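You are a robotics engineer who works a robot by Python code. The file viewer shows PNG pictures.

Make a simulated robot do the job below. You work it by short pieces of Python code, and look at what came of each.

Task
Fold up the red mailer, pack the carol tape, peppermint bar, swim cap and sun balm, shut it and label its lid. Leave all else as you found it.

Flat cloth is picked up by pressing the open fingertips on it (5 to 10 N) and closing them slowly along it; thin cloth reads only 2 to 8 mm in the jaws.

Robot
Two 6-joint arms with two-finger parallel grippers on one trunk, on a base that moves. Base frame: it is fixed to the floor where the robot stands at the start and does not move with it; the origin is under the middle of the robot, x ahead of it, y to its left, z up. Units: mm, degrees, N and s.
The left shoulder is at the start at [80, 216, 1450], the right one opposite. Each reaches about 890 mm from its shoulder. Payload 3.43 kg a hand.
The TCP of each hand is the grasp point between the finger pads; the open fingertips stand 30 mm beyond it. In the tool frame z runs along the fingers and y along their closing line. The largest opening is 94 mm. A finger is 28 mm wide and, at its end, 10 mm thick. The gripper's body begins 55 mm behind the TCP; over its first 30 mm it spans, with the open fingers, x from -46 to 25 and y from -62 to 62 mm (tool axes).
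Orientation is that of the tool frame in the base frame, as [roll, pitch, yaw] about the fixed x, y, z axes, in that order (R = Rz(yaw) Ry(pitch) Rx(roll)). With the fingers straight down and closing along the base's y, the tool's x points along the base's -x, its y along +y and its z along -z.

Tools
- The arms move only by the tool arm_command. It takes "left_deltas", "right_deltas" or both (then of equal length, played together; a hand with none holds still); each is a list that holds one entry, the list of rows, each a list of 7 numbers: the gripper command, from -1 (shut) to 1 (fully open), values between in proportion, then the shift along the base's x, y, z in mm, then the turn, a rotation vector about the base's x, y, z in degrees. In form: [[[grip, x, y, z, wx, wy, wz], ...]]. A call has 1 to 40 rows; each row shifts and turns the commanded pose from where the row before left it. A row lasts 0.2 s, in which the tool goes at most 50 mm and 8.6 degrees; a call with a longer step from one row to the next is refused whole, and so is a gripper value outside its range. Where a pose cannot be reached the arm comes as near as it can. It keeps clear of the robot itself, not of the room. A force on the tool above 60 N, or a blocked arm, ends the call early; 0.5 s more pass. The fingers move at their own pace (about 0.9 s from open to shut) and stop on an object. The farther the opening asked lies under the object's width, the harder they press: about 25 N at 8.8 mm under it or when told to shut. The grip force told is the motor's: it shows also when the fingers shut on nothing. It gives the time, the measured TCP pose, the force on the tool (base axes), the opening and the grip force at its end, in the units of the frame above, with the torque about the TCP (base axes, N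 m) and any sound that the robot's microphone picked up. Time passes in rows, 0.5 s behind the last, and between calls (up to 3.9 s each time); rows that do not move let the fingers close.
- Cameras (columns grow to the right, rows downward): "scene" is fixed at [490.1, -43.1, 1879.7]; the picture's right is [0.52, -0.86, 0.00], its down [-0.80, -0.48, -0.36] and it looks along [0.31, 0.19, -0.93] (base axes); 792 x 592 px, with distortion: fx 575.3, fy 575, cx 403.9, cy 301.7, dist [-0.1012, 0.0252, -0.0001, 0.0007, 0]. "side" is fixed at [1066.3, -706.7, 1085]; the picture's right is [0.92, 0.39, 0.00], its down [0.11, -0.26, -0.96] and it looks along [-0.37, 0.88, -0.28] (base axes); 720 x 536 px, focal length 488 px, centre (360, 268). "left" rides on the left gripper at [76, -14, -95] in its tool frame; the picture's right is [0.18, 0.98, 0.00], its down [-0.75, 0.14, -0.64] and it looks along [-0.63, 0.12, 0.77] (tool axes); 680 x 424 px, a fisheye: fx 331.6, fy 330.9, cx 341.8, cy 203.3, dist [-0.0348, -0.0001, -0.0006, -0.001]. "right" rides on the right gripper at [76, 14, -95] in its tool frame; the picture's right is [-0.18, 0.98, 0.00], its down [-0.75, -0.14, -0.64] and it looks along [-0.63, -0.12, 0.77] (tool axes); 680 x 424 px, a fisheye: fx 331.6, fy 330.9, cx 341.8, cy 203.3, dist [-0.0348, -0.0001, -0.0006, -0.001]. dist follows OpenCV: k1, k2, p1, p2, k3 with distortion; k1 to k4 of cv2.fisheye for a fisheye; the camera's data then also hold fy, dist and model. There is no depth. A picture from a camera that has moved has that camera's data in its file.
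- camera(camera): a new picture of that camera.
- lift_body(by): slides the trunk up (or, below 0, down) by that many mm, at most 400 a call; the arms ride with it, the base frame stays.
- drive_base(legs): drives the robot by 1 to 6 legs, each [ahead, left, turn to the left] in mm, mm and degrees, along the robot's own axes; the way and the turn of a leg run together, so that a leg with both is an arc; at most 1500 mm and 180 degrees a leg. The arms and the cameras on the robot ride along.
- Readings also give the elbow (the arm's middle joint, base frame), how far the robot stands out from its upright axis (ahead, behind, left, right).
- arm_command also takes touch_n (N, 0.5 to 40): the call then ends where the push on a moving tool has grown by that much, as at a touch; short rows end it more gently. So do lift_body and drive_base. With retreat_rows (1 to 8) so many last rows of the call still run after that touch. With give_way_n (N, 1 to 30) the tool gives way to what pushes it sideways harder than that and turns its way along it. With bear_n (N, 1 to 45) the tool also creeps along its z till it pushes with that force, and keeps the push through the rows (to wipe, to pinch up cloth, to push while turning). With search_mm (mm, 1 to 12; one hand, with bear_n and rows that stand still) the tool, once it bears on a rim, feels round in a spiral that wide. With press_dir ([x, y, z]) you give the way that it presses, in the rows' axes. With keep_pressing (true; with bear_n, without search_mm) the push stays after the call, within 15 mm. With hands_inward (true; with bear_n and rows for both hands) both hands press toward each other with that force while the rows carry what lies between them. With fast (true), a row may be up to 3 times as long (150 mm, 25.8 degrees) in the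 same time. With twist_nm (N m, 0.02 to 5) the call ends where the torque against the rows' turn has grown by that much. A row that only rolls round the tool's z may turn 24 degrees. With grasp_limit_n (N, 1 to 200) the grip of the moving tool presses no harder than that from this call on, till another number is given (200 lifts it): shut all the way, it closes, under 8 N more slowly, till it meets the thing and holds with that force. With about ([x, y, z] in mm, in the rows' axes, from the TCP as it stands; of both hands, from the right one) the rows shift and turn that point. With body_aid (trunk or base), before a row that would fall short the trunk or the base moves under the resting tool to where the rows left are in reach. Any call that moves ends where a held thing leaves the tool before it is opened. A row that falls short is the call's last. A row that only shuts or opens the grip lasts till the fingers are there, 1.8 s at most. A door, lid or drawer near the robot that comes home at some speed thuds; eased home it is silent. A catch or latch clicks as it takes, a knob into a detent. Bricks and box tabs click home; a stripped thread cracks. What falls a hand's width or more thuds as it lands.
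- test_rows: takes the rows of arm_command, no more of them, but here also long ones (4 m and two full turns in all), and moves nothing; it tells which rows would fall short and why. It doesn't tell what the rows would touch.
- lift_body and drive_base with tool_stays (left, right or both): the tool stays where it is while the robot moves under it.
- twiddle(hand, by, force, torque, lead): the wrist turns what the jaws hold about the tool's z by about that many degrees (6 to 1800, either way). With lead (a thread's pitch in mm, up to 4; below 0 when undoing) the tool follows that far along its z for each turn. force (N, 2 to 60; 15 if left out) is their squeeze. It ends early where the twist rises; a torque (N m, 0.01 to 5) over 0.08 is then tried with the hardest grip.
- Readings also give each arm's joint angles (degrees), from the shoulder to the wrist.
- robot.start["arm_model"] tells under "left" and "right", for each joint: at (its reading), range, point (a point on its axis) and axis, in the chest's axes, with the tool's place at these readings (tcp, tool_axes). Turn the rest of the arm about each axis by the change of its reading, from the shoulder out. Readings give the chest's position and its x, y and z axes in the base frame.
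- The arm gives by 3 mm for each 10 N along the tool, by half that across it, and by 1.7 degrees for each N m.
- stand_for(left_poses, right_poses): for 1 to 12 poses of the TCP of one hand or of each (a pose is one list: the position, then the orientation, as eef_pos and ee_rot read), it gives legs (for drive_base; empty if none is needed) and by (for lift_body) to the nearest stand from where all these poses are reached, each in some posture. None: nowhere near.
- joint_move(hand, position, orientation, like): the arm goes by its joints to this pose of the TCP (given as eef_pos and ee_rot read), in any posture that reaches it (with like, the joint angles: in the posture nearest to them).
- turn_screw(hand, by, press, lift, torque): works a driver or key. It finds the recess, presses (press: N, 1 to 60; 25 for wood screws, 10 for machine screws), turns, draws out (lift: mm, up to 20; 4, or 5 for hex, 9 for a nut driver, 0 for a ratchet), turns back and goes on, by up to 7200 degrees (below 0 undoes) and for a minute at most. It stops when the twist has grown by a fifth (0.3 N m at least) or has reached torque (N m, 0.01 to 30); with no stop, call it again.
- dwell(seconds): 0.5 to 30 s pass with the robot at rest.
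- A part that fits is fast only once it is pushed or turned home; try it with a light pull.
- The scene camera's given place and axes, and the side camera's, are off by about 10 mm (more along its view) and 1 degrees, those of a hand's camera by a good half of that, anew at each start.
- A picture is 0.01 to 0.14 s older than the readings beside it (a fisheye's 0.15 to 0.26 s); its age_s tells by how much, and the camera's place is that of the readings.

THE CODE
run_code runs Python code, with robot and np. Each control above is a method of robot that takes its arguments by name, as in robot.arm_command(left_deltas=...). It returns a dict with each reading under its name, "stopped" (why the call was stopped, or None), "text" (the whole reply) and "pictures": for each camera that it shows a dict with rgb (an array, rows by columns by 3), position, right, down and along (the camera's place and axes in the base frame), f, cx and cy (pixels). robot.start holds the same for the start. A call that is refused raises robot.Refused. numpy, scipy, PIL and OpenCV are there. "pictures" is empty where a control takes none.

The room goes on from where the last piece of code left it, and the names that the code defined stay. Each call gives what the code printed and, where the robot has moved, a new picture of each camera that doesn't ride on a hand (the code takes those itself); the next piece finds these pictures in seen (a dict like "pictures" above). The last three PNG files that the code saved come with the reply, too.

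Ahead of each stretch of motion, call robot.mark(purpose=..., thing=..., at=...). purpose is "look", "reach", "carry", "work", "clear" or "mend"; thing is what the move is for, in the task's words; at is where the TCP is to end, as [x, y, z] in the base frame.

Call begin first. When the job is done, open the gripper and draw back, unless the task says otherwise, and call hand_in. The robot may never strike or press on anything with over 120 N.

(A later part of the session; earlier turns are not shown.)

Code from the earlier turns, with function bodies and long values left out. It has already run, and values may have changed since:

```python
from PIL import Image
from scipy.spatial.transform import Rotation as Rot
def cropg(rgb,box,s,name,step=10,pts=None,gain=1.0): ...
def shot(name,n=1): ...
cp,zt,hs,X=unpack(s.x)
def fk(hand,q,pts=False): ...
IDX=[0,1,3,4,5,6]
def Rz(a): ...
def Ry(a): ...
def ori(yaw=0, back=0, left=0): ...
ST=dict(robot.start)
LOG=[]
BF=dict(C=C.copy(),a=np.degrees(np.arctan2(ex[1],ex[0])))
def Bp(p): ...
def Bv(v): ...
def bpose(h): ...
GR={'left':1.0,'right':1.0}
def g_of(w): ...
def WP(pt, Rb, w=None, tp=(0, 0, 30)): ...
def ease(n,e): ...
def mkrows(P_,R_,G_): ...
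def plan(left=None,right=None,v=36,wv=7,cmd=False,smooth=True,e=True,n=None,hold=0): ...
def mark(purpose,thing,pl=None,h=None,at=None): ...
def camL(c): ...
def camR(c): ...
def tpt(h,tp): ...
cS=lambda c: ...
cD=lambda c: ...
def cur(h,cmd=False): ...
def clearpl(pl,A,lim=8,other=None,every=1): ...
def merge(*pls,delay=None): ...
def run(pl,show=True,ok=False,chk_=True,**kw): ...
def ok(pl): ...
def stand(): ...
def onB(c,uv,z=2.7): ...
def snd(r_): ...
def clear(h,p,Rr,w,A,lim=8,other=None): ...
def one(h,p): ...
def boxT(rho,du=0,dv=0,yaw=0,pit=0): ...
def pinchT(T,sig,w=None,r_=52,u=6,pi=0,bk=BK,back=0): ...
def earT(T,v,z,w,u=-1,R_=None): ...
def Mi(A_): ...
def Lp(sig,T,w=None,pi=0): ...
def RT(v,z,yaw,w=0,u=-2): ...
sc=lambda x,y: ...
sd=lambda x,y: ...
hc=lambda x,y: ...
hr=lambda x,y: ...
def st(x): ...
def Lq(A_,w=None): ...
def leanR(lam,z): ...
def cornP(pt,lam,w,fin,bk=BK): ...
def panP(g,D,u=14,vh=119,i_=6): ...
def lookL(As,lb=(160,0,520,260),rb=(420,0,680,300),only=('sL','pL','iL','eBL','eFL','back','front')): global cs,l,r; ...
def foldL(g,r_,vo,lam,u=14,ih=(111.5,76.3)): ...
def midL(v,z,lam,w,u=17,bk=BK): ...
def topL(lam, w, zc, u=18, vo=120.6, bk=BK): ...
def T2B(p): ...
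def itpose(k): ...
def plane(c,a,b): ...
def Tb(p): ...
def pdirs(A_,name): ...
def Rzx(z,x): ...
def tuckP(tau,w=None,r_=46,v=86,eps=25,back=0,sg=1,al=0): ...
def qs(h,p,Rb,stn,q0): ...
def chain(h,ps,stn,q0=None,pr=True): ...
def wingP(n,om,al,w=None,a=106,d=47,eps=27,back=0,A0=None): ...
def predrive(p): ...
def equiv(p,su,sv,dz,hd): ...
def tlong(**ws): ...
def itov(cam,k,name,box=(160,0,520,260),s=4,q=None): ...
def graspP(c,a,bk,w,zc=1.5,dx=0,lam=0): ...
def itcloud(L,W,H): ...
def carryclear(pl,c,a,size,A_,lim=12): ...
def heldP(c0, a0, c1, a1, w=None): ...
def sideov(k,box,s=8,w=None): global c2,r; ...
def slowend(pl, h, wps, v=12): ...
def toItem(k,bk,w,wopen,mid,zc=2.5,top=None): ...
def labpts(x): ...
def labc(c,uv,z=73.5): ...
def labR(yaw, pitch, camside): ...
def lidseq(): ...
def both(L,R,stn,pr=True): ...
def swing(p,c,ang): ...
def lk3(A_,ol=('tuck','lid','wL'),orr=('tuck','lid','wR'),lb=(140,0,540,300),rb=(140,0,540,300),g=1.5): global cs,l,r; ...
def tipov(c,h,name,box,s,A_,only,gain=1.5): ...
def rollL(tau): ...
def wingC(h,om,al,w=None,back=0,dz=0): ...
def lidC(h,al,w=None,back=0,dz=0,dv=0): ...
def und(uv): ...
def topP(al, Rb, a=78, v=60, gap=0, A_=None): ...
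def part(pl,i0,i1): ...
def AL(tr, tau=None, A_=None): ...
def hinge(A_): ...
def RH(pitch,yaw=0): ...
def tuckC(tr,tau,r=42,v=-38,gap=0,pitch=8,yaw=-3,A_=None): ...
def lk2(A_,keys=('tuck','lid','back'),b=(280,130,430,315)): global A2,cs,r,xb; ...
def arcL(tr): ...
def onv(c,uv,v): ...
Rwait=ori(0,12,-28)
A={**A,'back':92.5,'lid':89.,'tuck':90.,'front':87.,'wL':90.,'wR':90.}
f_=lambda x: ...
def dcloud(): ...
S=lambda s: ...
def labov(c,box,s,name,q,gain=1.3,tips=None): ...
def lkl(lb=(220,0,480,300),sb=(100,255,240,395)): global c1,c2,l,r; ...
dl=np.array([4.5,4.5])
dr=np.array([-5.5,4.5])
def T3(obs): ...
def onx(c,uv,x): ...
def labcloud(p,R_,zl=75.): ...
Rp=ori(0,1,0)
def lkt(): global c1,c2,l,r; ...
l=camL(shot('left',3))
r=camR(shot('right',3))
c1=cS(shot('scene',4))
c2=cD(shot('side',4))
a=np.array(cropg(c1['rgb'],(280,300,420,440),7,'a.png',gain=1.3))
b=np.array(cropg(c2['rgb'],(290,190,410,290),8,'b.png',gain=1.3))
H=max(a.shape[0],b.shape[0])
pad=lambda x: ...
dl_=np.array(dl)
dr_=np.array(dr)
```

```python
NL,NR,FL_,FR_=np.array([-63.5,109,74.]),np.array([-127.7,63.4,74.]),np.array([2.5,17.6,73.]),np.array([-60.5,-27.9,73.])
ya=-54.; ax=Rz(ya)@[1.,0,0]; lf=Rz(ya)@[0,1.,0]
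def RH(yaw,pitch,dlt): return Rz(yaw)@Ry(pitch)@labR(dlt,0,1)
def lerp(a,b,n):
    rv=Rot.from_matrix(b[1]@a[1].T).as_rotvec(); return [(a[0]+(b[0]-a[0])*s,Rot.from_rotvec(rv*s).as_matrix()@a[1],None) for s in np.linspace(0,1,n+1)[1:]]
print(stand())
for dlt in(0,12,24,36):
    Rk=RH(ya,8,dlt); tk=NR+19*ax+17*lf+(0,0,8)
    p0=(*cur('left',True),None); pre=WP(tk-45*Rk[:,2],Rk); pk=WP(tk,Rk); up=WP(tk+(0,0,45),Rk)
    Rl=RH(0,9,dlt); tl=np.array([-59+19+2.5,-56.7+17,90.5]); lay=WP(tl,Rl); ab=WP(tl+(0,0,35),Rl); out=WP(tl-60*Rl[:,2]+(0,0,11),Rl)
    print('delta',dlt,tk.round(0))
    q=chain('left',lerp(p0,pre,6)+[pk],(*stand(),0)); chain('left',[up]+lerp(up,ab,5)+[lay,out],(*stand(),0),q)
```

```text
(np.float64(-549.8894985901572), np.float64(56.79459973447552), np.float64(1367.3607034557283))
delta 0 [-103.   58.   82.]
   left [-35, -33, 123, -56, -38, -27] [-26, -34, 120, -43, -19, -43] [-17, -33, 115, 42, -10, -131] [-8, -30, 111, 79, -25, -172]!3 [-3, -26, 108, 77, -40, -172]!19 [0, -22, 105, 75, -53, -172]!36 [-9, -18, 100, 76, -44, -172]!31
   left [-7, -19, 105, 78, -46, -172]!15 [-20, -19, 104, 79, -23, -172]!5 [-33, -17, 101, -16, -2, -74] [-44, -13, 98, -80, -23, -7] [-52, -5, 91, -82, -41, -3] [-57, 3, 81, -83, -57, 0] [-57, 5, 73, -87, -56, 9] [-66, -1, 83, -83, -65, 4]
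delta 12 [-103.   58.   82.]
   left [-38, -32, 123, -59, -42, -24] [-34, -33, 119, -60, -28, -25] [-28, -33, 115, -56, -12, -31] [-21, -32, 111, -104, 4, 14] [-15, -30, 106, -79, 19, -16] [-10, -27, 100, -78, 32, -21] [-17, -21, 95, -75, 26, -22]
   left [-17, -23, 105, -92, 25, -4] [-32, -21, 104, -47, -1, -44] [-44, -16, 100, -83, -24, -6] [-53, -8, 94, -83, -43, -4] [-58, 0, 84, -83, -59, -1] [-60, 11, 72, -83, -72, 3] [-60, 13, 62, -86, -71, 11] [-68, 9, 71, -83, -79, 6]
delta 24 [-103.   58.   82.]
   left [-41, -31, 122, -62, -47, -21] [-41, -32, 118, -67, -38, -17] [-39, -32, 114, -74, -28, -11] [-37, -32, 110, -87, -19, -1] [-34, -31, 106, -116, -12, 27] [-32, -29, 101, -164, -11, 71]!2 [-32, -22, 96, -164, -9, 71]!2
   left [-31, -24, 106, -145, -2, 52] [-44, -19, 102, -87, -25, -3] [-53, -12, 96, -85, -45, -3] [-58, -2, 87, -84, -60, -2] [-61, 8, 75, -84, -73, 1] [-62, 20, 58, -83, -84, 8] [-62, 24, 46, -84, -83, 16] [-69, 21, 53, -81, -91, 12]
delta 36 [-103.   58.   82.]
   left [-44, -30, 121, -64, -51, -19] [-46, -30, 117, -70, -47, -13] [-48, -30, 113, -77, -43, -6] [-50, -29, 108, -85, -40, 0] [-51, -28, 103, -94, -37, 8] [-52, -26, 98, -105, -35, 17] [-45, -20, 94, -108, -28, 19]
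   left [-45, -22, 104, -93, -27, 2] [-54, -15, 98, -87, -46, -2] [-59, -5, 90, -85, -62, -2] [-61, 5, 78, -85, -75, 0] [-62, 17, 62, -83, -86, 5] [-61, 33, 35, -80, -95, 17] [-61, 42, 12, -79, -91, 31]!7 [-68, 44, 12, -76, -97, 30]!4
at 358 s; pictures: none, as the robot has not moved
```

```python
s0=stand()
for dz in(0,-50,-100):
  for dlt in(28,32,36):
    stn=(s0[0],s0[1],s0[2]+dz,0)
    Rk=RH(ya,8,dlt); tk=NR+19*ax+19*lf+(0,0,8)
    p0=(*cur('left',True),None); pre=WP(tk-45*Rk[:,2],Rk); pk=WP(tk,Rk); up=WP(tk+(0,0,45),Rk)
    Rl=RH(0,9,dlt); tl=np.array([-59+19+2.5,-56.7+19,90.5]); lay=WP(tl,Rl); ab=WP(tl+(0,0,35),Rl); out=WP(tl-60*Rl[:,2]+(0,0,11),Rl)
    print('dz',dz,'delta',dlt)
    q=chain('left',lerp(p0,pre,3)+[pk],stn); chain('left',[up]+lerp(up,ab,3)+[lay,out],stn,q)
  for b in(1,15): chain('right',[WP((39,-17.7,74),ori(0,b,0)),WP((-40,-17.7,74),ori(0,b,0)),WP((5,-150,128),ori(0,b,0))],stn)
print(Rwait)
```

```text
dz 0 delta 28
   left [-42, -31, 118, -68, -41, -15] [-41, -31, 110, -86, -26, 0] [-38, -28, 100, -132, -16, 41] [-35, -22, 95, -135, -13, 43]
   left [-35, -24, 105, -101, -9, 8] [-53, -13, 97, -85, -45, -3] [-60, 3, 81, -84, -70, 0] [-62, 24, 52, -82, -88, 10] [-62, 28, 38, -83, -87, 19] [-69, 26, 45, -80, -94, 15]
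dz 0 delta 32
   left [-44, -31, 118, -69, -44, -14] [-45, -30, 109, -85, -33, 0] [-45, -27, 99, -114, -25, 25] [-40, -21, 94, -117, -20, 27]
   left [-40, -23, 104, -95, -18, 4] [-55, -11, 95, -86, -51, -3] [-61, 6, 77, -84, -74, 1] [-62, 28, 45, -82, -91, 12] [-62, 35, 26, -81, -90, 25] [-68, 33, 34, -79, -97, 20]
dz 0 delta 36
   left [-46, -30, 117, -70, -47, -13] [-49, -29, 108, -85, -39, 0] [-51, -26, 98, -105, -34, 18] [-44, -20, 93, -108, -28, 19]
   left [-44, -22, 104, -93, -26, 2] [-57, -9, 93, -86, -57, -2] [-61, 9, 74, -84, -79, 2] [-61, 33, 36, -80, -95, 16] [-61, 42, 12, -79, -91, 31]!6 [-68, 43, 12, -76, -97, 31]!3
   right [-16, 28, 72, 0, -100, 16] [-18, 16, 92, 0, -106, 18] [-1, 21, 93, 0, -114, 1]
   right [-17, 19, 85, -4, -90, 17] [-21, 7, 102, -5, -95, 20] [-1, 13, 105, 0, -102, 1]
dz -50 delta 28
   left [-42, -32, 128, -59, -44, -27] [-41, -33, 120, -70, -28, -18] [-38, -31, 111, -103, -12, 11] [-35, -24, 106, -95, -9, 3]
   left [-35, -26, 115, -54, -12, -39] [-53, -14, 107, -77, -46, -15] [-60, 2, 91, -81, -71, -10] [-62, 21, 66, -82, -89, -1] [-62, 22, 57, -82, -88, 6] [-69, 22, 61, -81, -96, 3]
dz -50 delta 32
   left [-44, -32, 127, -61, -47, -25] [-45, -32, 119, -73, -34, -14] [-45, -30, 110, -96, -23, 5] [-40, -24, 106, -93, -18, 1]
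   left [-40, -25, 115, -70, -19, -23] [-55, -12, 105, -79, -52, -14] [-61, 5, 88, -82, -75, -9] [-62, 24, 61, -82, -93, 1] [-62, 26, 51, -82, -92, 9] [-68, 27, 54, -81, -99, 6]
dz -50 delta 36
   left [-46, -31, 127, -63, -50, -23] [-49, -31, 118, -75, -41, -12] [-51, -29, 109, -93, -33, 3] [-44, -23, 105, -91, -26, 0]
   left [-44, -24, 114, -76, -27, -17] [-57, -10, 103, -80, -58, -13] [-61, 7, 85, -82, -80, -8] [-61, 28, 55, -82, -97, 3] [-61, 31, 43, -81, -95, 12] [-68, 32, 45, -79, -102, 10]
   right [-16, 30, 79, 0, -108, 16] [-18, 18, 98, 0, -115, 18] [-1, 22, 100, 0, -115, 1]!24
   right [-17, 21, 92, -5, -98, 16] [-21, 10, 108, -5, -104, 19] [-1, 16, 110, 0, -111, 1]
dz -100 delta 28
   left [-42, -32, 136, -52, -50, -37] [-41, -34, 129, -57, -32, -34] [-38, -33, 121, -66, -13, -27] [-35, -26, 116, -51, -12, -42]
   left [-35, -26, 124, -31, -18, -63] [-53, -14, 116, -69, -49, -27] [-60, 2, 100, -78, -72, -19] [-62, 20, 76, -82, -91, -11] [-62, 20, 70, -82, -90, -4] [-69, 21, 72, -82, -97, -6]
dz -100 delta 32
   left [-44, -31, 136, -54, -52, -35] [-45, -33, 129, -62, -38, -28] [-45, -32, 120, -76, -24, -16] [-40, -25, 116, -68, -19, -26]
   left [-40, -25, 124, -50, -24, -44] [-55, -12, 114, -72, -55, -25] [-61, 5, 97, -79, -77, -18] [-62, 23, 72, -83, -94, -9] [-62, 23, 64, -82, -94, -2] [-68, 24, 66, -82, -101, -4]
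dz -100 delta 36
   left [-46, -30, 135, -57, -55, -34] [-49, -31, 128, -66, -44, -24] [-51, -30, 119, -80, -34, -13] [-44, -24, 115, -74, -27, -19]
   left [-44, -24, 123, -61, -30, -34] [-57, -10, 112, -75, -60, -23] [-61, 7, 94, -81, -81, -17] [-61, 26, 67, -83, -98, -7] [-61, 27, 59, -82, -97, 0] [-68, 29, 59, -82, -104, -1]
   right [-16, 32, 84, 0, -115, 15]!2 [-18, 18, 105, 0, -115, 18]!28 [-1, 22, 106, 0, -115, 1]!51
   right [-17, 23, 97, -5, -106, 16] [-21, 13, 113, -6, -112, 18] [-1, 18, 115, 0, -115, 1]!13
[[-1.  -0.1  0.2]
 [ 0.   0.9  0.5]
 [-0.2  0.5 -0.9]]
at 358 s; pictures: none, as the robot has not moved
```

```python
print(Bp(ST['right_elbow']) if 'right_elbow' in ST else list(ST))
for dlt in (31,24,12):
    Rk=RH(ya,8,dlt); tk=NR+19*ax+19*lf+(0,0,8)
    pre=WP(tk-45*Rk[:,2],Rk); pk=WP(tk,Rk); up=WP(tk+(0,0,45),Rk)
    Rl=RH(0,9,dlt); tl=np.array([-59+19+2.5,-56.7+19,90.5]); lay=WP(tl,Rl); ab=WP(tl+(0,0,35),Rl); out=WP(tl-60*Rl[:,2]+(0,0,11),Rl)
    rw=WP((45,-120,150),ori(0,1,-20)); rp=WP((39,-17.7,74),ori(0,1,0))
    print(dlt,tlong(left=[pre,pk,up,ab,lay,lay,out],right=[rw,rw,rw,rw,rw,rp,rp]))
```

```text
[-304.1 -109.7  274. ]
31 left hand would fall short: row 4, 5, 6, 7 (row 4: the arm would meet the robot's body; short by 54.0 mm and 20.0 degrees; no clear posture reaches the last pose from here; it does with the base -71.0 mm ahead and -71.0 to the left and the trunk moved by -300.0; with body_aid the robot looks for a place from which the rows are in reach)
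24 left hand would fall short: row 4, 5, 6, 7 (row 4: the arm can't take that pose from this posture; short by 138.0 mm and 54.0 degrees; no clear posture reaches the last pose from here; it does with the base -71.0 mm ahead and -71.0 to the left; with body_aid the robot looks for a place from which the rows are in reach)
12 left hand would fall short: row 1, 2, 3, 4, 5, 6, 7 (row 1: the arm can't take that pose from this posture; short by 45.0 mm and 21.0 degrees; no clear posture reaches the last pose from here; it does with the base -100.0 mm ahead and 0.0 to the left; it does with the tool turned by [-5.0, -2.0, -30.0] degrees about the base axes; with body_aid the robot looks for a place from which the rows are in reach)
at 358 s; pictures: scene, side
```

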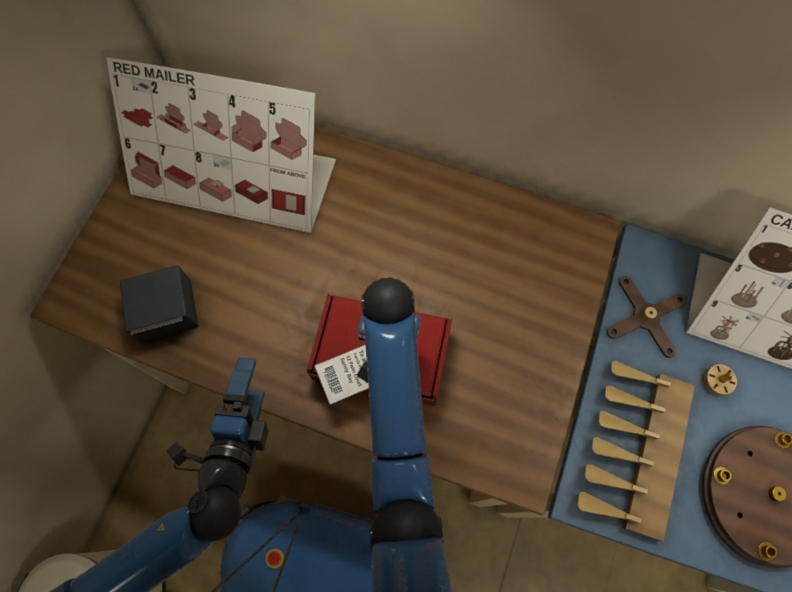

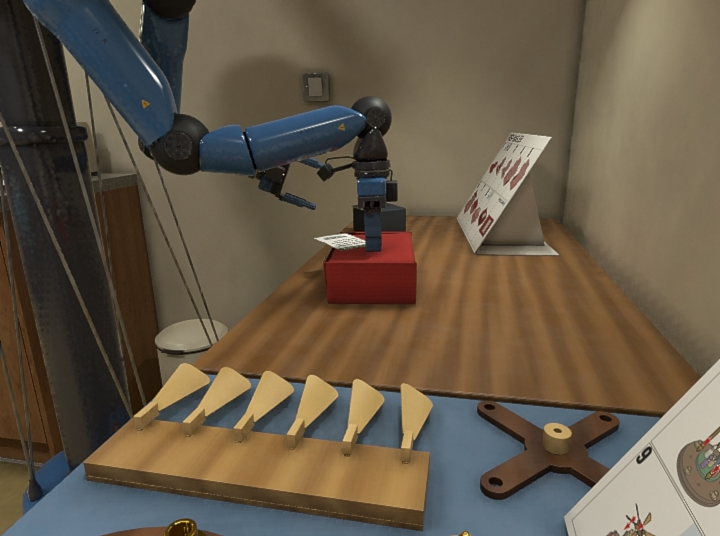

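```python
def fkB(h,q,stn=None):
    stn=stn or stand(); p,R_=fk(h,q); return p+np.array([stn[0],stn[1],stn[2]-zt]),R_
print(fkB('left',np.array(ST['left_joint angles'])),bpose('left'))
c_,d_=19.,18.5
Rk=RH(ya,8,0); tk=NR+d_*ax+c_*lf+(0,0,8); pk=WP(tk,Rk); pre=WP(tk-38*Rk[:,2],Rk)
q0=np.array(ST['left_joint angles'],float)
qpre,e=qs('left',pre[0],pre[1],(*stand(),0),[-5,-25,0,100,-78,45,-20]); print(qpre.round(0),e)
qpk,e=qs('left',pk[0],pk[1],(*stand(),0),qpre); print(qpk.round(0),e)
for s in np.linspace(0,1,11):
    p,R_=fkB('left',q0+s*(qpre-q0)); print(round(s,1),(p+30*R_[:,2]).round(0),R_[:,2].round(2),R_[:,0].round(2),clear('left',p,R_,60,A,30)[:2])
```

```text
(array([-156.9,  205.8,  171.6]), array([[-0.2,  0.4,  0.9],
       [ 1. ,  0.1,  0.2],
       [-0. ,  0.9, -0.4]])) (array([-149.4,  185. ,  172.1]), array([[-0.1,  0.4,  0.9],
       [ 1. ,  0.1,  0.1],
       [-0. ,  0.9, -0.4]]))
[  2. -20.   0.  96. -90.  55. -12.] 4.716675417230346e-13
[ -6. -16.   0.  92. -88.  47. -12.] 8.227199951578247e-13
0.0 [-130.  211.  160.] [ 0.9  0.2 -0.4] [-0.2  1.  -0. ] []
0.1 [-108.  198.  166.] [ 0.9  0.1 -0.3] [-0.1  1.  -0. ] []
0.2 [-91. 183. 170.] [ 1.   0.  -0.2] [-0.  1. -0.] []
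0.3 [-78. 168. 171.] [ 1.  -0.1 -0.2] [ 0.1  1.  -0. ] []
0.4 [-71. 153. 168.] [ 1.  -0.2 -0.1] [0.2 1.  0. ] []
0.5 [-68. 138. 162.] [ 0.9 -0.3 -0.1] [0.3 0.9 0. ] []
0.6 [-69. 124. 151.] [ 0.9 -0.4 -0.1] [0.4 0.9 0.1] []
0.7 [-76. 112. 138.] [ 0.8 -0.5 -0.1] [0.5 0.8 0.1] [(20, 'tip-', 'pL'), (21, 'tip-', 'front')]
0.8 [-87. 102. 122.] [ 0.8 -0.6 -0.1] [0.6 0.8 0.1] [(7, 'tip-', 'front'), (7, 'tip-', 'sL')]
0.9 [-103.   94.  105.] [ 0.7 -0.7 -0.1] [0.7 0.7 0. ] [(12, 'tip-', 'front'), (16, 'tip-', 'eFL')]
1.0 [-124.   90.   87.] [ 0.6 -0.8 -0.1] [ 0.8  0.6 -0. ] []
at 358 s; pictures: none, as the robot has not moved
```

```python
print([k for k in ST if 'chest' in k or 'base' in k])
cx_=Bv(ST['chest x axis']) if 'chest x axis' in ST else None; print(cx_)
hd=np.degrees(np.arctan2(cx_[1],cx_[0])) if cx_ is not None else 16.3-BF['a']
STN=(*stand(),hd); print(STN)
def fkB(h,q,stn=None):
    stn=stn or STN; p,R_=fk(h,q); return Rz(stn[3])@p+np.array([stn[0],stn[1],stn[2]-zt]),Rz(stn[3])@R_
print(fkB('left',q0)[0],bpose('left')[0],Rot.from_matrix(fkB('left',q0)[1]@bpose('left')[1].T).as_rotvec(degrees=True))
def jpath(h,qsL,n,pend,w,cmd=True,e=True):
    # Bezier path in joint space, turned into rows; the model's small errors at both ends are blended out
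    qsL=[np.array(x,float) for x in qsL]; from math import comb
    m=len(qsL)-1; bz=lambda s:sum(comb(m,k)*s**k*(1-s)**(m-k)*qsL[k] for k in range(m+1))
    S=np.linspace(0,1,101); F=[fkB(h,bz(s)) for s in S]
    L=np.r_[0,np.cumsum([max(np.linalg.norm(F[i+1][0]-F[i][0])/36,np.degrees(Rot.from_matrix(F[i+1][1]@F[i][1].T).magnitude())/7) for i in range(100)])]
    ss=np.interp(ease(n,e)*L[-1],L,S); p0,R0=cur(h,cmd); dp0=p0-F[0][0]; dr0=Rot.from_matrix(R0@F[0][1].T).as_rotvec(); dp1=pend[0]-F[-1][0]; dr1=Rot.from_matrix(pend[1]@F[-1][1].T).as_rotvec()
    P_=[];R_=[]
    for s in ss:
        p,Rr=fkB(h,bz(s)); P_.append(p+(1-s)*dp0+s*dp1); R_.append(Rot.from_rotvec((1-s)*dr0+s*dr1).as_matrix()@Rr)
    P_=np.array(P_);R_=np.array(R_); G_=np.r_[GR[h],[GR[h] if w is None else g_of(w)]*n]
    return dict(rows={h:mkrows(P_,R_,G_)},sm={h:(P_,R_,G_)},L=L[-1],q=[bz(s) for s in ss])
qpre,e=qs('left',pre[0],pre[1],STN,[-5,-25,0,100,-78,45,-20])
cw=WP(tk-75*ax+(0,0,55),Rk); qc,e2=qs('left',cw[0],cw[1],STN,qpre); print(qpre.round(0),qc.round(0),e,e2)
qc2=qc.copy(); qc2[5]=0.55*qc[5]+0.45*qpre[5]
pL=jpath('left',[q0,qc2,qpre],13,pre,44); print(pL['L'])
for p,R_,q in zip(*pL['sm']['left'][:2],pL['q']): print((p+30*R_[:,2]).round(0),R_[:,2].round(2),q[IDX].round(0),clear('left',p,R_,44,A,30)[:2])
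pR=plan(right=[WP((1,-17.7,92),Rp),WP((39,-17.7,140),Rp,30)],cmd=True,v=22)
pl=merge(pL,pR); print({h:len(x) for h,x in pl['rows'].items()},ok(pl))
```

```text
['chest position', 'chest axes']
None
(np.float64(-549.8894985901572), np.float64(56.79459973447552), np.float64(1367.3607034557283), np.float64(-3.2092513839441175))
[-149.2  183.6  171.6] [-149.4  185.   172.1] [-0.1  0.  -0.1]
[  6. -22.   0.  97. -90.  56. -13.] [ 16. -27.   0. 109. -96.  66.  -5.] 2.331688700403397e-13 7.373106733427667e-12
10.39557306771716
[-125.  190.  160.] [ 0.9  0.1 -0.4] [-39. -31. 126. -59. -56. -22.] []
[-116.  188.  166.] [ 0.9  0.1 -0.3] [-37. -31. 125. -60. -51. -22.] []
[-99. 182. 179.] [ 1.   0.  -0.2] [-32. -31. 124. -64. -41. -20.] []
[-85. 176. 191.] [ 1.  -0.  -0.2] [-27. -30. 122. -67. -31. -19.] []
[-75. 168. 198.] [ 1.  -0.1 -0.1] [-22. -30. 121. -70. -20. -17.] []
[-69. 160. 201.] [ 1.  -0.2 -0.1] [-17. -29. 119. -74.  -8. -16.] []
[-68. 150. 198.] [ 0.9 -0.3 -0. ] [-12. -29. 117. -77.   3. -14.] []
[-71. 141. 189.] [ 0.9 -0.4 -0. ] [ -7. -28. 114. -80.  14. -13.] []
[-78. 132. 175.] [ 0.9 -0.5 -0. ] [ -3. -27. 112. -83.  25. -12.] []
[-88. 123. 157.] [ 0.8 -0.6 -0.1] [  2. -26. 109. -86.  35. -11.] []
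[-101.  116.  137.] [ 0.7 -0.7 -0.1] [  5. -25. 106. -88.  44. -10.] []
[-115.  107.  114.] [ 0.7 -0.8 -0.1] [  8. -24. 103. -90.  53. -10.] [(25, 'tip-', 'front'), (27, 'tip-', 'eFL')]
[-123.   96.   95.] [ 0.6 -0.8 -0.1] [  7. -22.  99. -90.  56. -12.] []
[-124.   90.   87.] [ 0.6 -0.8 -0.1] [  6. -22.  97. -90.  56. -13.] []
{'left': 13, 'right': 13} True
at 358 s; pictures: scene, side
```

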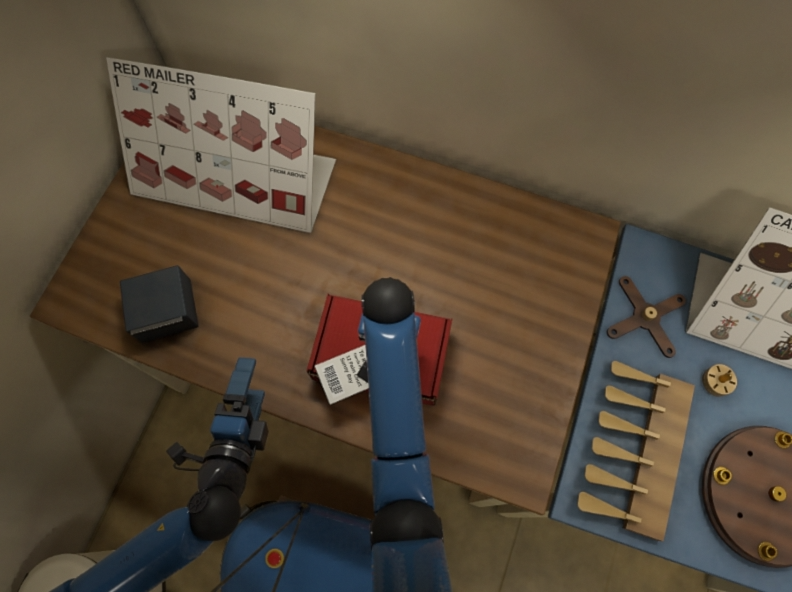

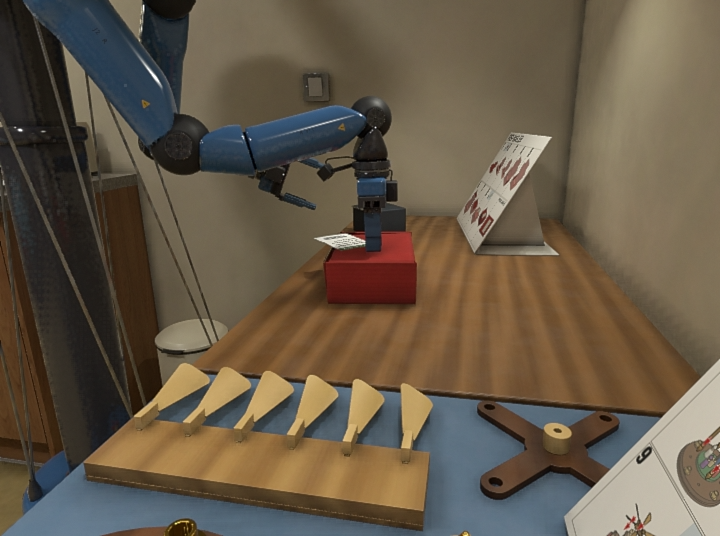

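```python
cw=WP(tk-75*ax+(0,0,18),Rk); qc,e2=qs('left',cw[0],cw[1],STN,qpre); qc2=qc.copy(); qc2[5]=0.55*qc[5]+0.45*qpre[5]
pL=jpath('left',[q0,qc2,qpre],12,pre,44); print(pL['L'])
for p,R_,q in zip(*pL['sm']['left'][:2],pL['q']): print((p+30*R_[:,2]).round(0),R_[:,2].round(2),q[IDX].round(0),round(float((p+30*R_[:,2]-NR)@ax)),clear('left',p,R_,44,A,30)[:2])
pl=merge(pL,pR); print(ok(pl))
up=WP(tk+(0,0,42),Rk); Rl=RH(0,9,0); tl=np.array([-59+d_+2.5,-56.7+c_,90.5]); lay=WP(tl,Rl); ab=WP(tl+(0,0,30),Rl); out=WP(tl-60*Rl[:,2]+(0,0,11),Rl)
qup,_=qs('left',up[0],up[1],STN,qpre); qab,_=qs('left',ab[0],ab[1],STN,[-55,0,0,85,-83,-55,0]); print(qup.round(0),qab.round(0))
back=[fkB('left',qup+s*(qab-qup)) for s in np.linspace(0,1,11)]
for p,R_ in back: print((p+30*R_[:,2]).round(0),R_[:,2].round(2),R_[:,0].round(2))
P_=np.array(list(pL['sm']['left'][0])+[pk[0]]+[b[0] for b in back]+[lay[0],lay[0],lay[0],(lay[0]+out[0])/2,out[0]]); R_=np.array(list(pL['sm']['left'][1])+[Rk]+[b[1] for b in back]+[Rl]*5)
n=len(P_)-1; Pr=list(pl['sm']['right'][0]); Pr=Pr+[Pr[-1]]*(n+1-len(Pr)-4)+[WP((39,-17.7,105),Rp)[0]]+[WP((39,-17.7,72),Rp)[0]]*3
print(robot.test_rows(left_deltas=[mkrows(P_,R_,[0]*(n+1))],right_deltas=[mkrows(np.array(Pr),np.array([Rp]*(n+1)),[GR['right']]*(n+1))])['text'])
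```

```text
9.98777495147965
[-125.  190.  160.] [ 0.9  0.1 -0.4] [-39. -31. 126. -59. -56. -22.] -101 []
[-115.  187.  164.] [ 0.9  0.1 -0.3] [-37. -31. 125. -61. -51. -22.] -93 []
[-96. 181. 173.] [ 1.   0.  -0.2] [-31. -30. 123. -64. -39. -21.] -76 []
[-81. 173. 178.] [ 1.  -0.1 -0.2] [-26. -30. 120. -67. -27. -20.] -62 []
[-71. 165. 180.] [ 1.  -0.1 -0.1] [-20. -29. 117. -71. -15. -19.] -49 []
[-67. 155. 176.] [ 1.  -0.2 -0.1] [-15. -28. 115. -74.  -3. -18.] -39 []
[-68. 145. 166.] [ 0.9 -0.4 -0.1] [ -9. -27. 112. -77.   9. -16.] -31 []
[-73. 136. 153.] [ 0.9 -0.5 -0.1] [ -4. -27. 109. -81.  21. -15.] -27 []
[-83. 127. 136.] [ 0.8 -0.6 -0.1] [  0. -26. 106. -84.  32. -14.] -25 [(30, 'tip-', 'front'), (30, 'tip-', 'sL')]
[-97. 118. 119.] [ 0.8 -0.7 -0.1] [  4. -25. 103. -87.  42. -14.] -26 [(20, 'tip-', 'front'), (20, 'tip-', 'sL')]
[-112.  109.  102.] [ 0.7 -0.7 -0.1] [  7. -24. 100. -89.  51. -13.] -28 [(22, 'tip-', 'front'), (23, 'tip-', 'eFL')]
[-122.   99.   91.] [ 0.6 -0.8 -0.1] [  8. -22.  98. -90.  56. -12.] -26 []
[-124.   90.   87.] [ 0.6 -0.8 -0.1] [  6. -22.  97. -90.  56. -13.] -19 []
True
[ -2. -20.   0. 103. -94.  48.  -3.] [-55.   1.   0.  83. -83. -58.   1.]
[-101.   60.  124.] [ 0.6 -0.8 -0.1] [ 0.8  0.6 -0. ]
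[-74.  50. 123.] [ 0.7 -0.7 -0.1] [0.8 0.7 0. ]
[-49.  41. 123.] [ 0.7 -0.7 -0.1] [0.7 0.7 0. ]
[-29.  31. 123.] [ 0.8 -0.6 -0.1] [0.6 0.8 0. ]
[-14.  20. 123.] [ 0.8 -0.5 -0.1] [0.5 0.8 0. ]
[ -4.  10. 123.] [ 0.9 -0.5 -0.1] [ 0.5  0.9 -0. ]
[  1.  -1. 123.] [ 0.9 -0.4 -0.1] [ 0.4  0.9 -0. ]
[ -0. -11. 122.] [ 0.9 -0.3 -0.1] [ 0.3  1.  -0. ]
[ -7. -21. 121.] [ 1.  -0.2 -0.1] [ 0.2  1.  -0. ]
[-19. -30. 121.] [ 1.  -0.1 -0.1] [ 0.1  1.  -0. ]
[-38. -38. 121.] [ 1.   0.  -0.2] [ 0.  1. -0.]
left hand would fall short: row 29 (row 29: the arm would meet the robot's body; short by 25.0 mm and 0.0 degrees; no clear posture reaches the last pose from here; it does with the base -100.0 mm ahead and 0.0 to the left; it does with the tool turned by [-2.0, -1.0, -15.0] degrees about the base axes; with body_aid the robot looks for a place from which the rows are in reach)
at 358 s; pictures: scene, side
```

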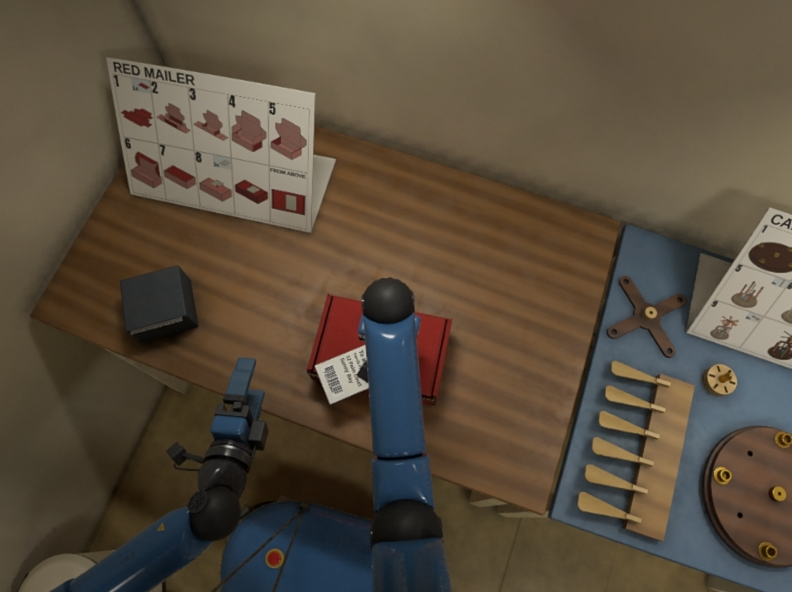

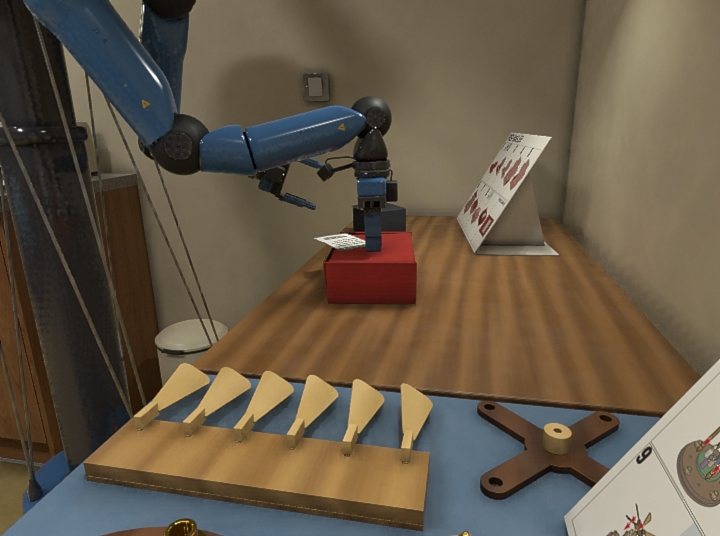

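```python
mark('mend','label',pl,'left'); rr=run(pl); print(snd(rr))
print(tpt('left',(0,0,30)).round(1),bpose('left')[1].round(3),Rk.round(3),ST['left_joint angles'])
l=camL(shot('left',3)); r=camR(shot('right',3)); c1=cS(shot('scene',4)); c2=cD(shot('side',4))
Q=[NR,NL,FR_,FL_]
a=np.array(labov(c1,(280,300,420,440),7,'a.png',Q,tips='left')); b=np.array(labov(c2,(270,190,410,290),7,'b.png',Q,tips='left'))
H=max(a.shape[0],b.shape[0]); pad=lambda x:np.pad(x,((0,H-x.shape[0]),(0,0),(0,0)))
Image.fromarray(np.hstack([pad(a),pad(b)])).save('a.png')
labov(l,(180,0,520,300),4,'b.png',Q,tips='left',gain=1.5); labov(r,(100,0,580,300),3,'c.png',Q,gain=1.1)
```

```text
t 362.0 stopped: None
  left tip [-122.2   89.3   88.9] z [0.58, -0.802, -0.144] F [-1.4  0.7  0.3] T [0.0, 0.01, 0.04] w 44.5 0.0 q [  6. -21.  97. -90.  56. -12.]
  right tip [ 39.7 -18.3 140.4] z [0.016, 0.0, -1.0] F [-0.7 -0.7  0.5] T [0.02, -0.01, 0.01] w 30.2 0.1 q [ -19.   32.   78.   -0. -109.   15.]
[]
[-122.2   89.3   88.9] [[ 0.8  0.1  0.6]
 [ 0.6 -0.1 -0.8]
 [-0.   1.  -0.1]] [[ 0.8  0.1  0.6]
 [ 0.6 -0.1 -0.8]
 [ 0.   1.  -0.1]] [6.0, -21.3, 0.0, 96.9, -90.4, 56.2, -11.9]
at 362 s; pictures: scene, side, a.png, b.png, c.png
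```

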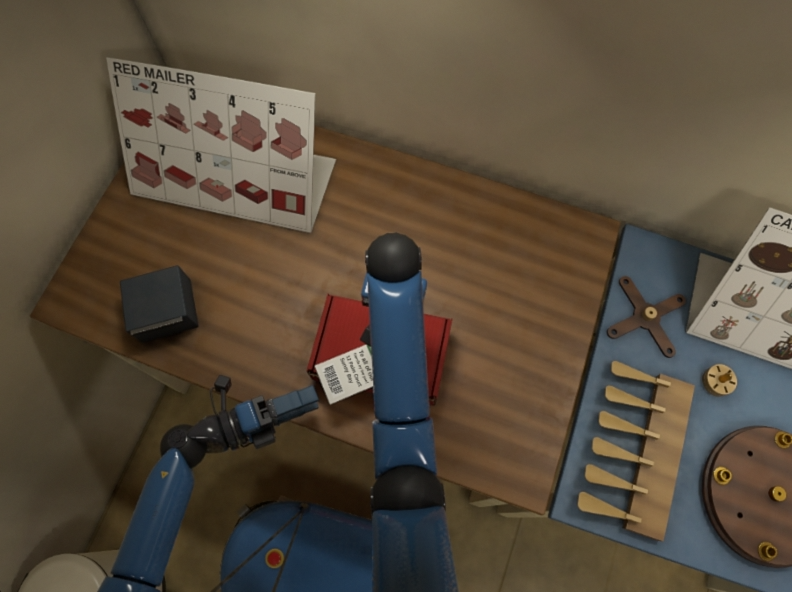

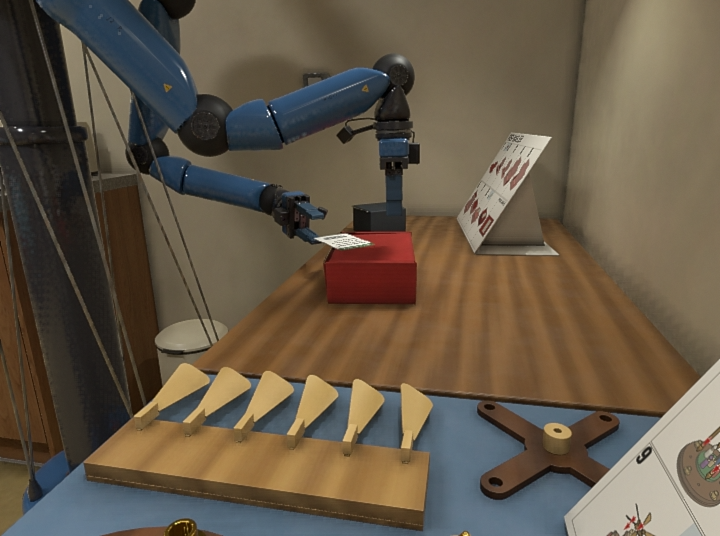

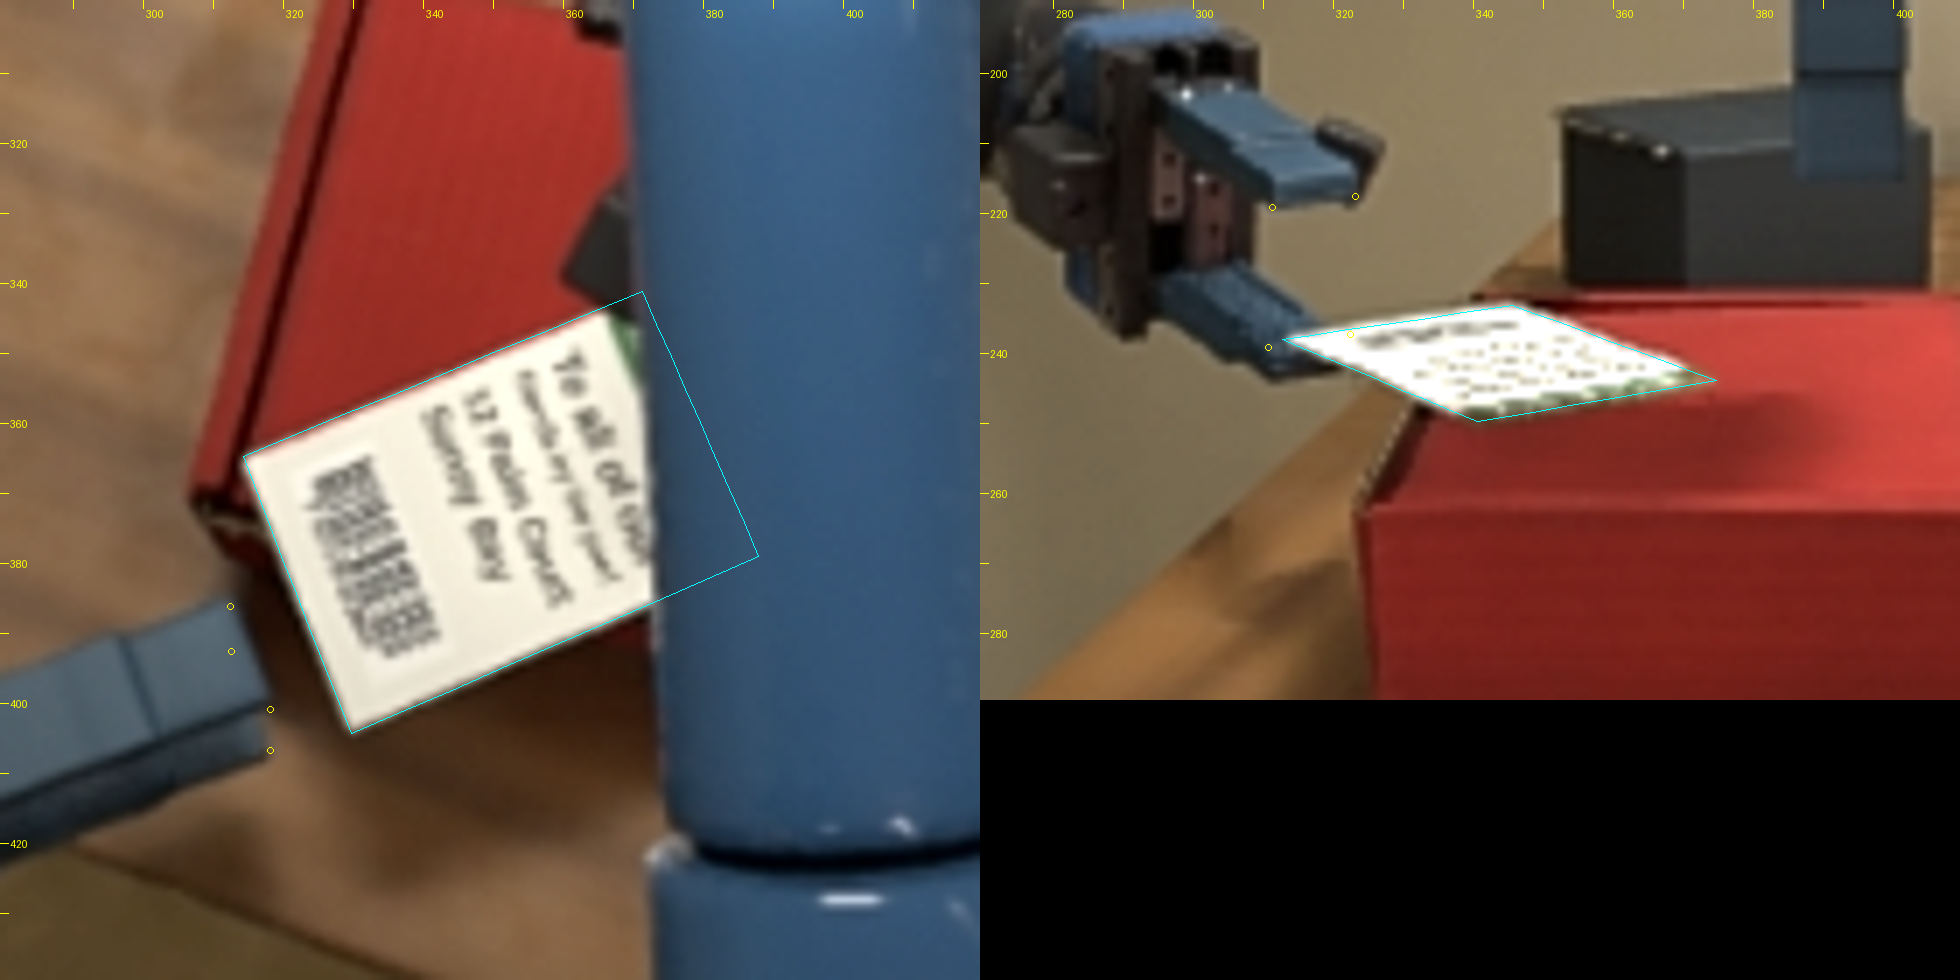

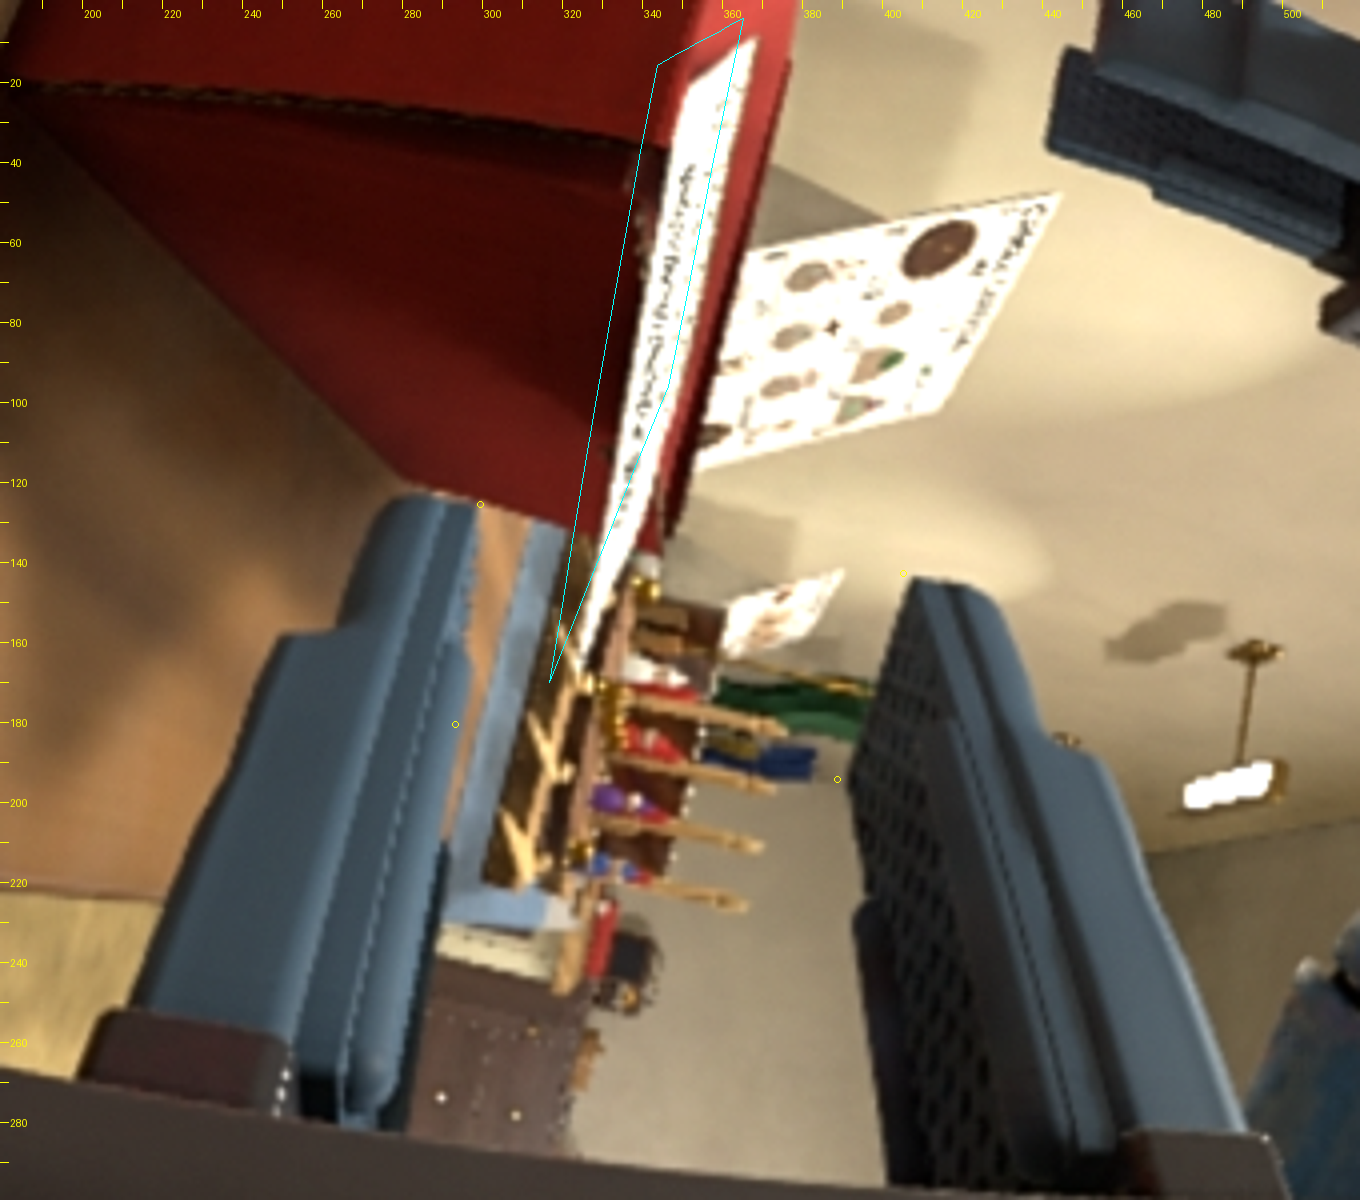

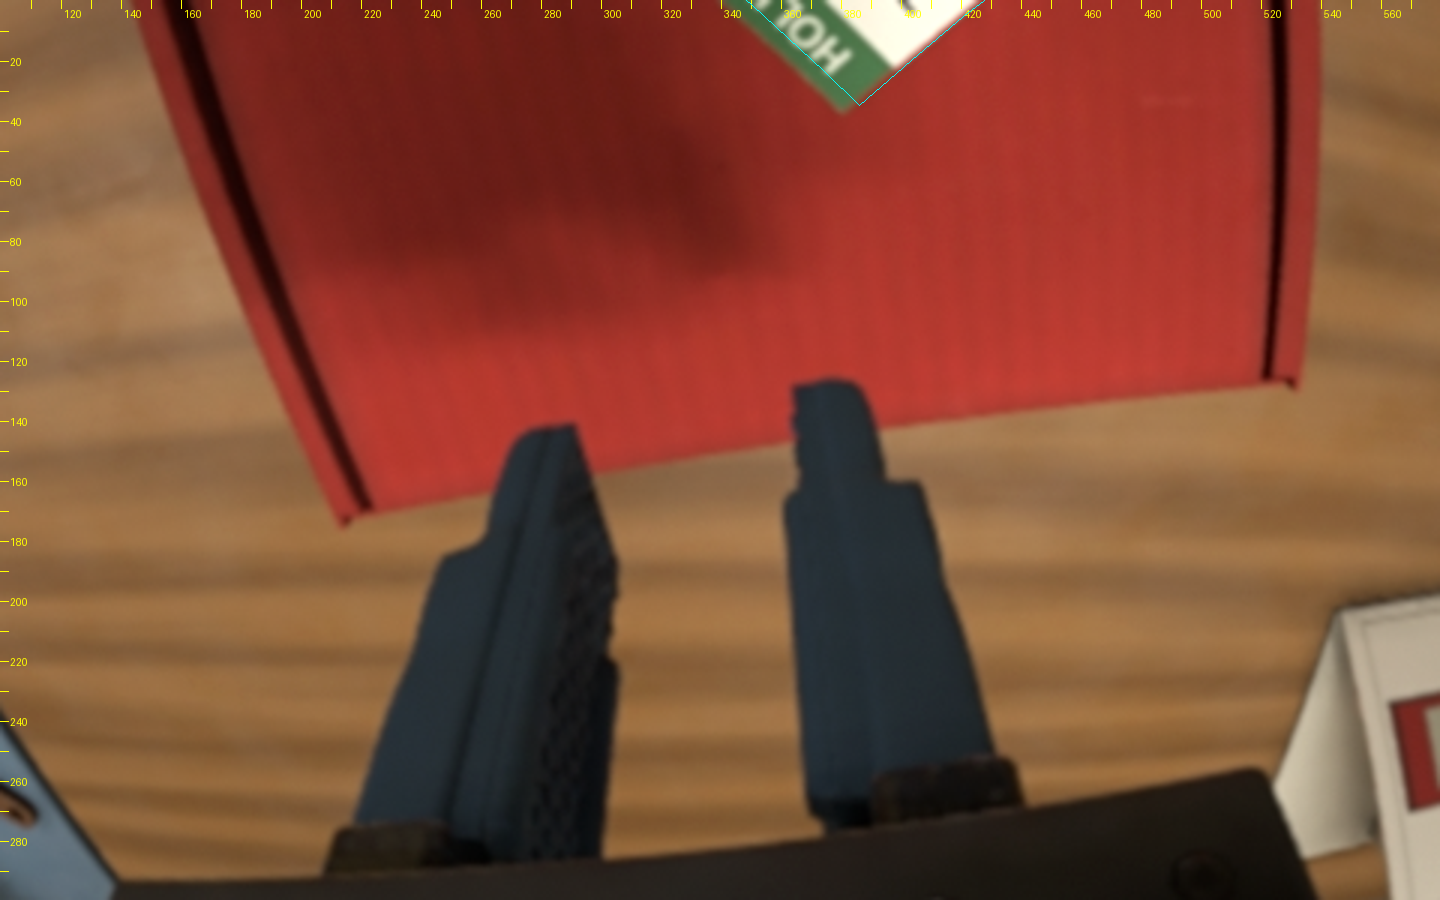

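```python
tk=NR+d_*ax+c_*lf+(0,0,6.5); pk=WP(tk,Rk,44)
pl=plan(left=[pk],v=14,cmd=False); n=len(pl['rows']['left'])
pl['rows']['left']+= [[GR['left'],0,0,0,0,0,0]]+[[-1.,0,0,0,0,0,0]]
P_,R_,G_=pl['sm']['left']; pl['sm']['left']=(np.r_[P_,P_[-1:],P_[-1:]],np.r_[R_,R_[-1:],R_[-1:]],np.r_[G_,G_[-1],-1.])
clearpl(pl,A,8)
mark('mend','label',pl,'left'); rr=run(pl); print(snd(rr))
l=camL(shot('left',3)); c1=cS(shot('scene',4)); c2=cD(shot('side',4))
a=np.array(labov(c1,(280,300,420,440),7,'a.png',Q,tips='left')); b=np.array(labov(c2,(270,190,410,290),7,'b.png',Q,tips='left'))
H=max(a.shape[0],b.shape[0]); pad=lambda x:np.pad(x,((0,H-x.shape[0]),(0,0),(0,0)))
Image.fromarray(np.hstack([pad(a),pad(b)])).save('a.png')
labov(l,(180,0,520,300),4,'b.png',Q,tips='left',gain=1.5)
```

```text
left 7 [-101.   60.   80.] [(8, 'tip-', 'front')]
t 364.0 stopped: None
  left tip [-101.7   60.4   78.5] z [0.578, -0.804, -0.137] F [ 0.7  0.3 -0.5] T [-0.0, 0.02, 0.01] w 0.6 25.0 q [ -2. -18.  92. -87.  49. -13.]
  right tip [ 39.7 -18.3 140.4] z [0.016, 0.0, -1.0] F [ 0.3 -0.4  0. ] T [-0.02, -0.0, -0.02] w 30.2 0.0 q [ -19.   32.   78.   -0. -109.   15.]
[]
at 364 s; pictures: scene, side, a.png, b.png
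```

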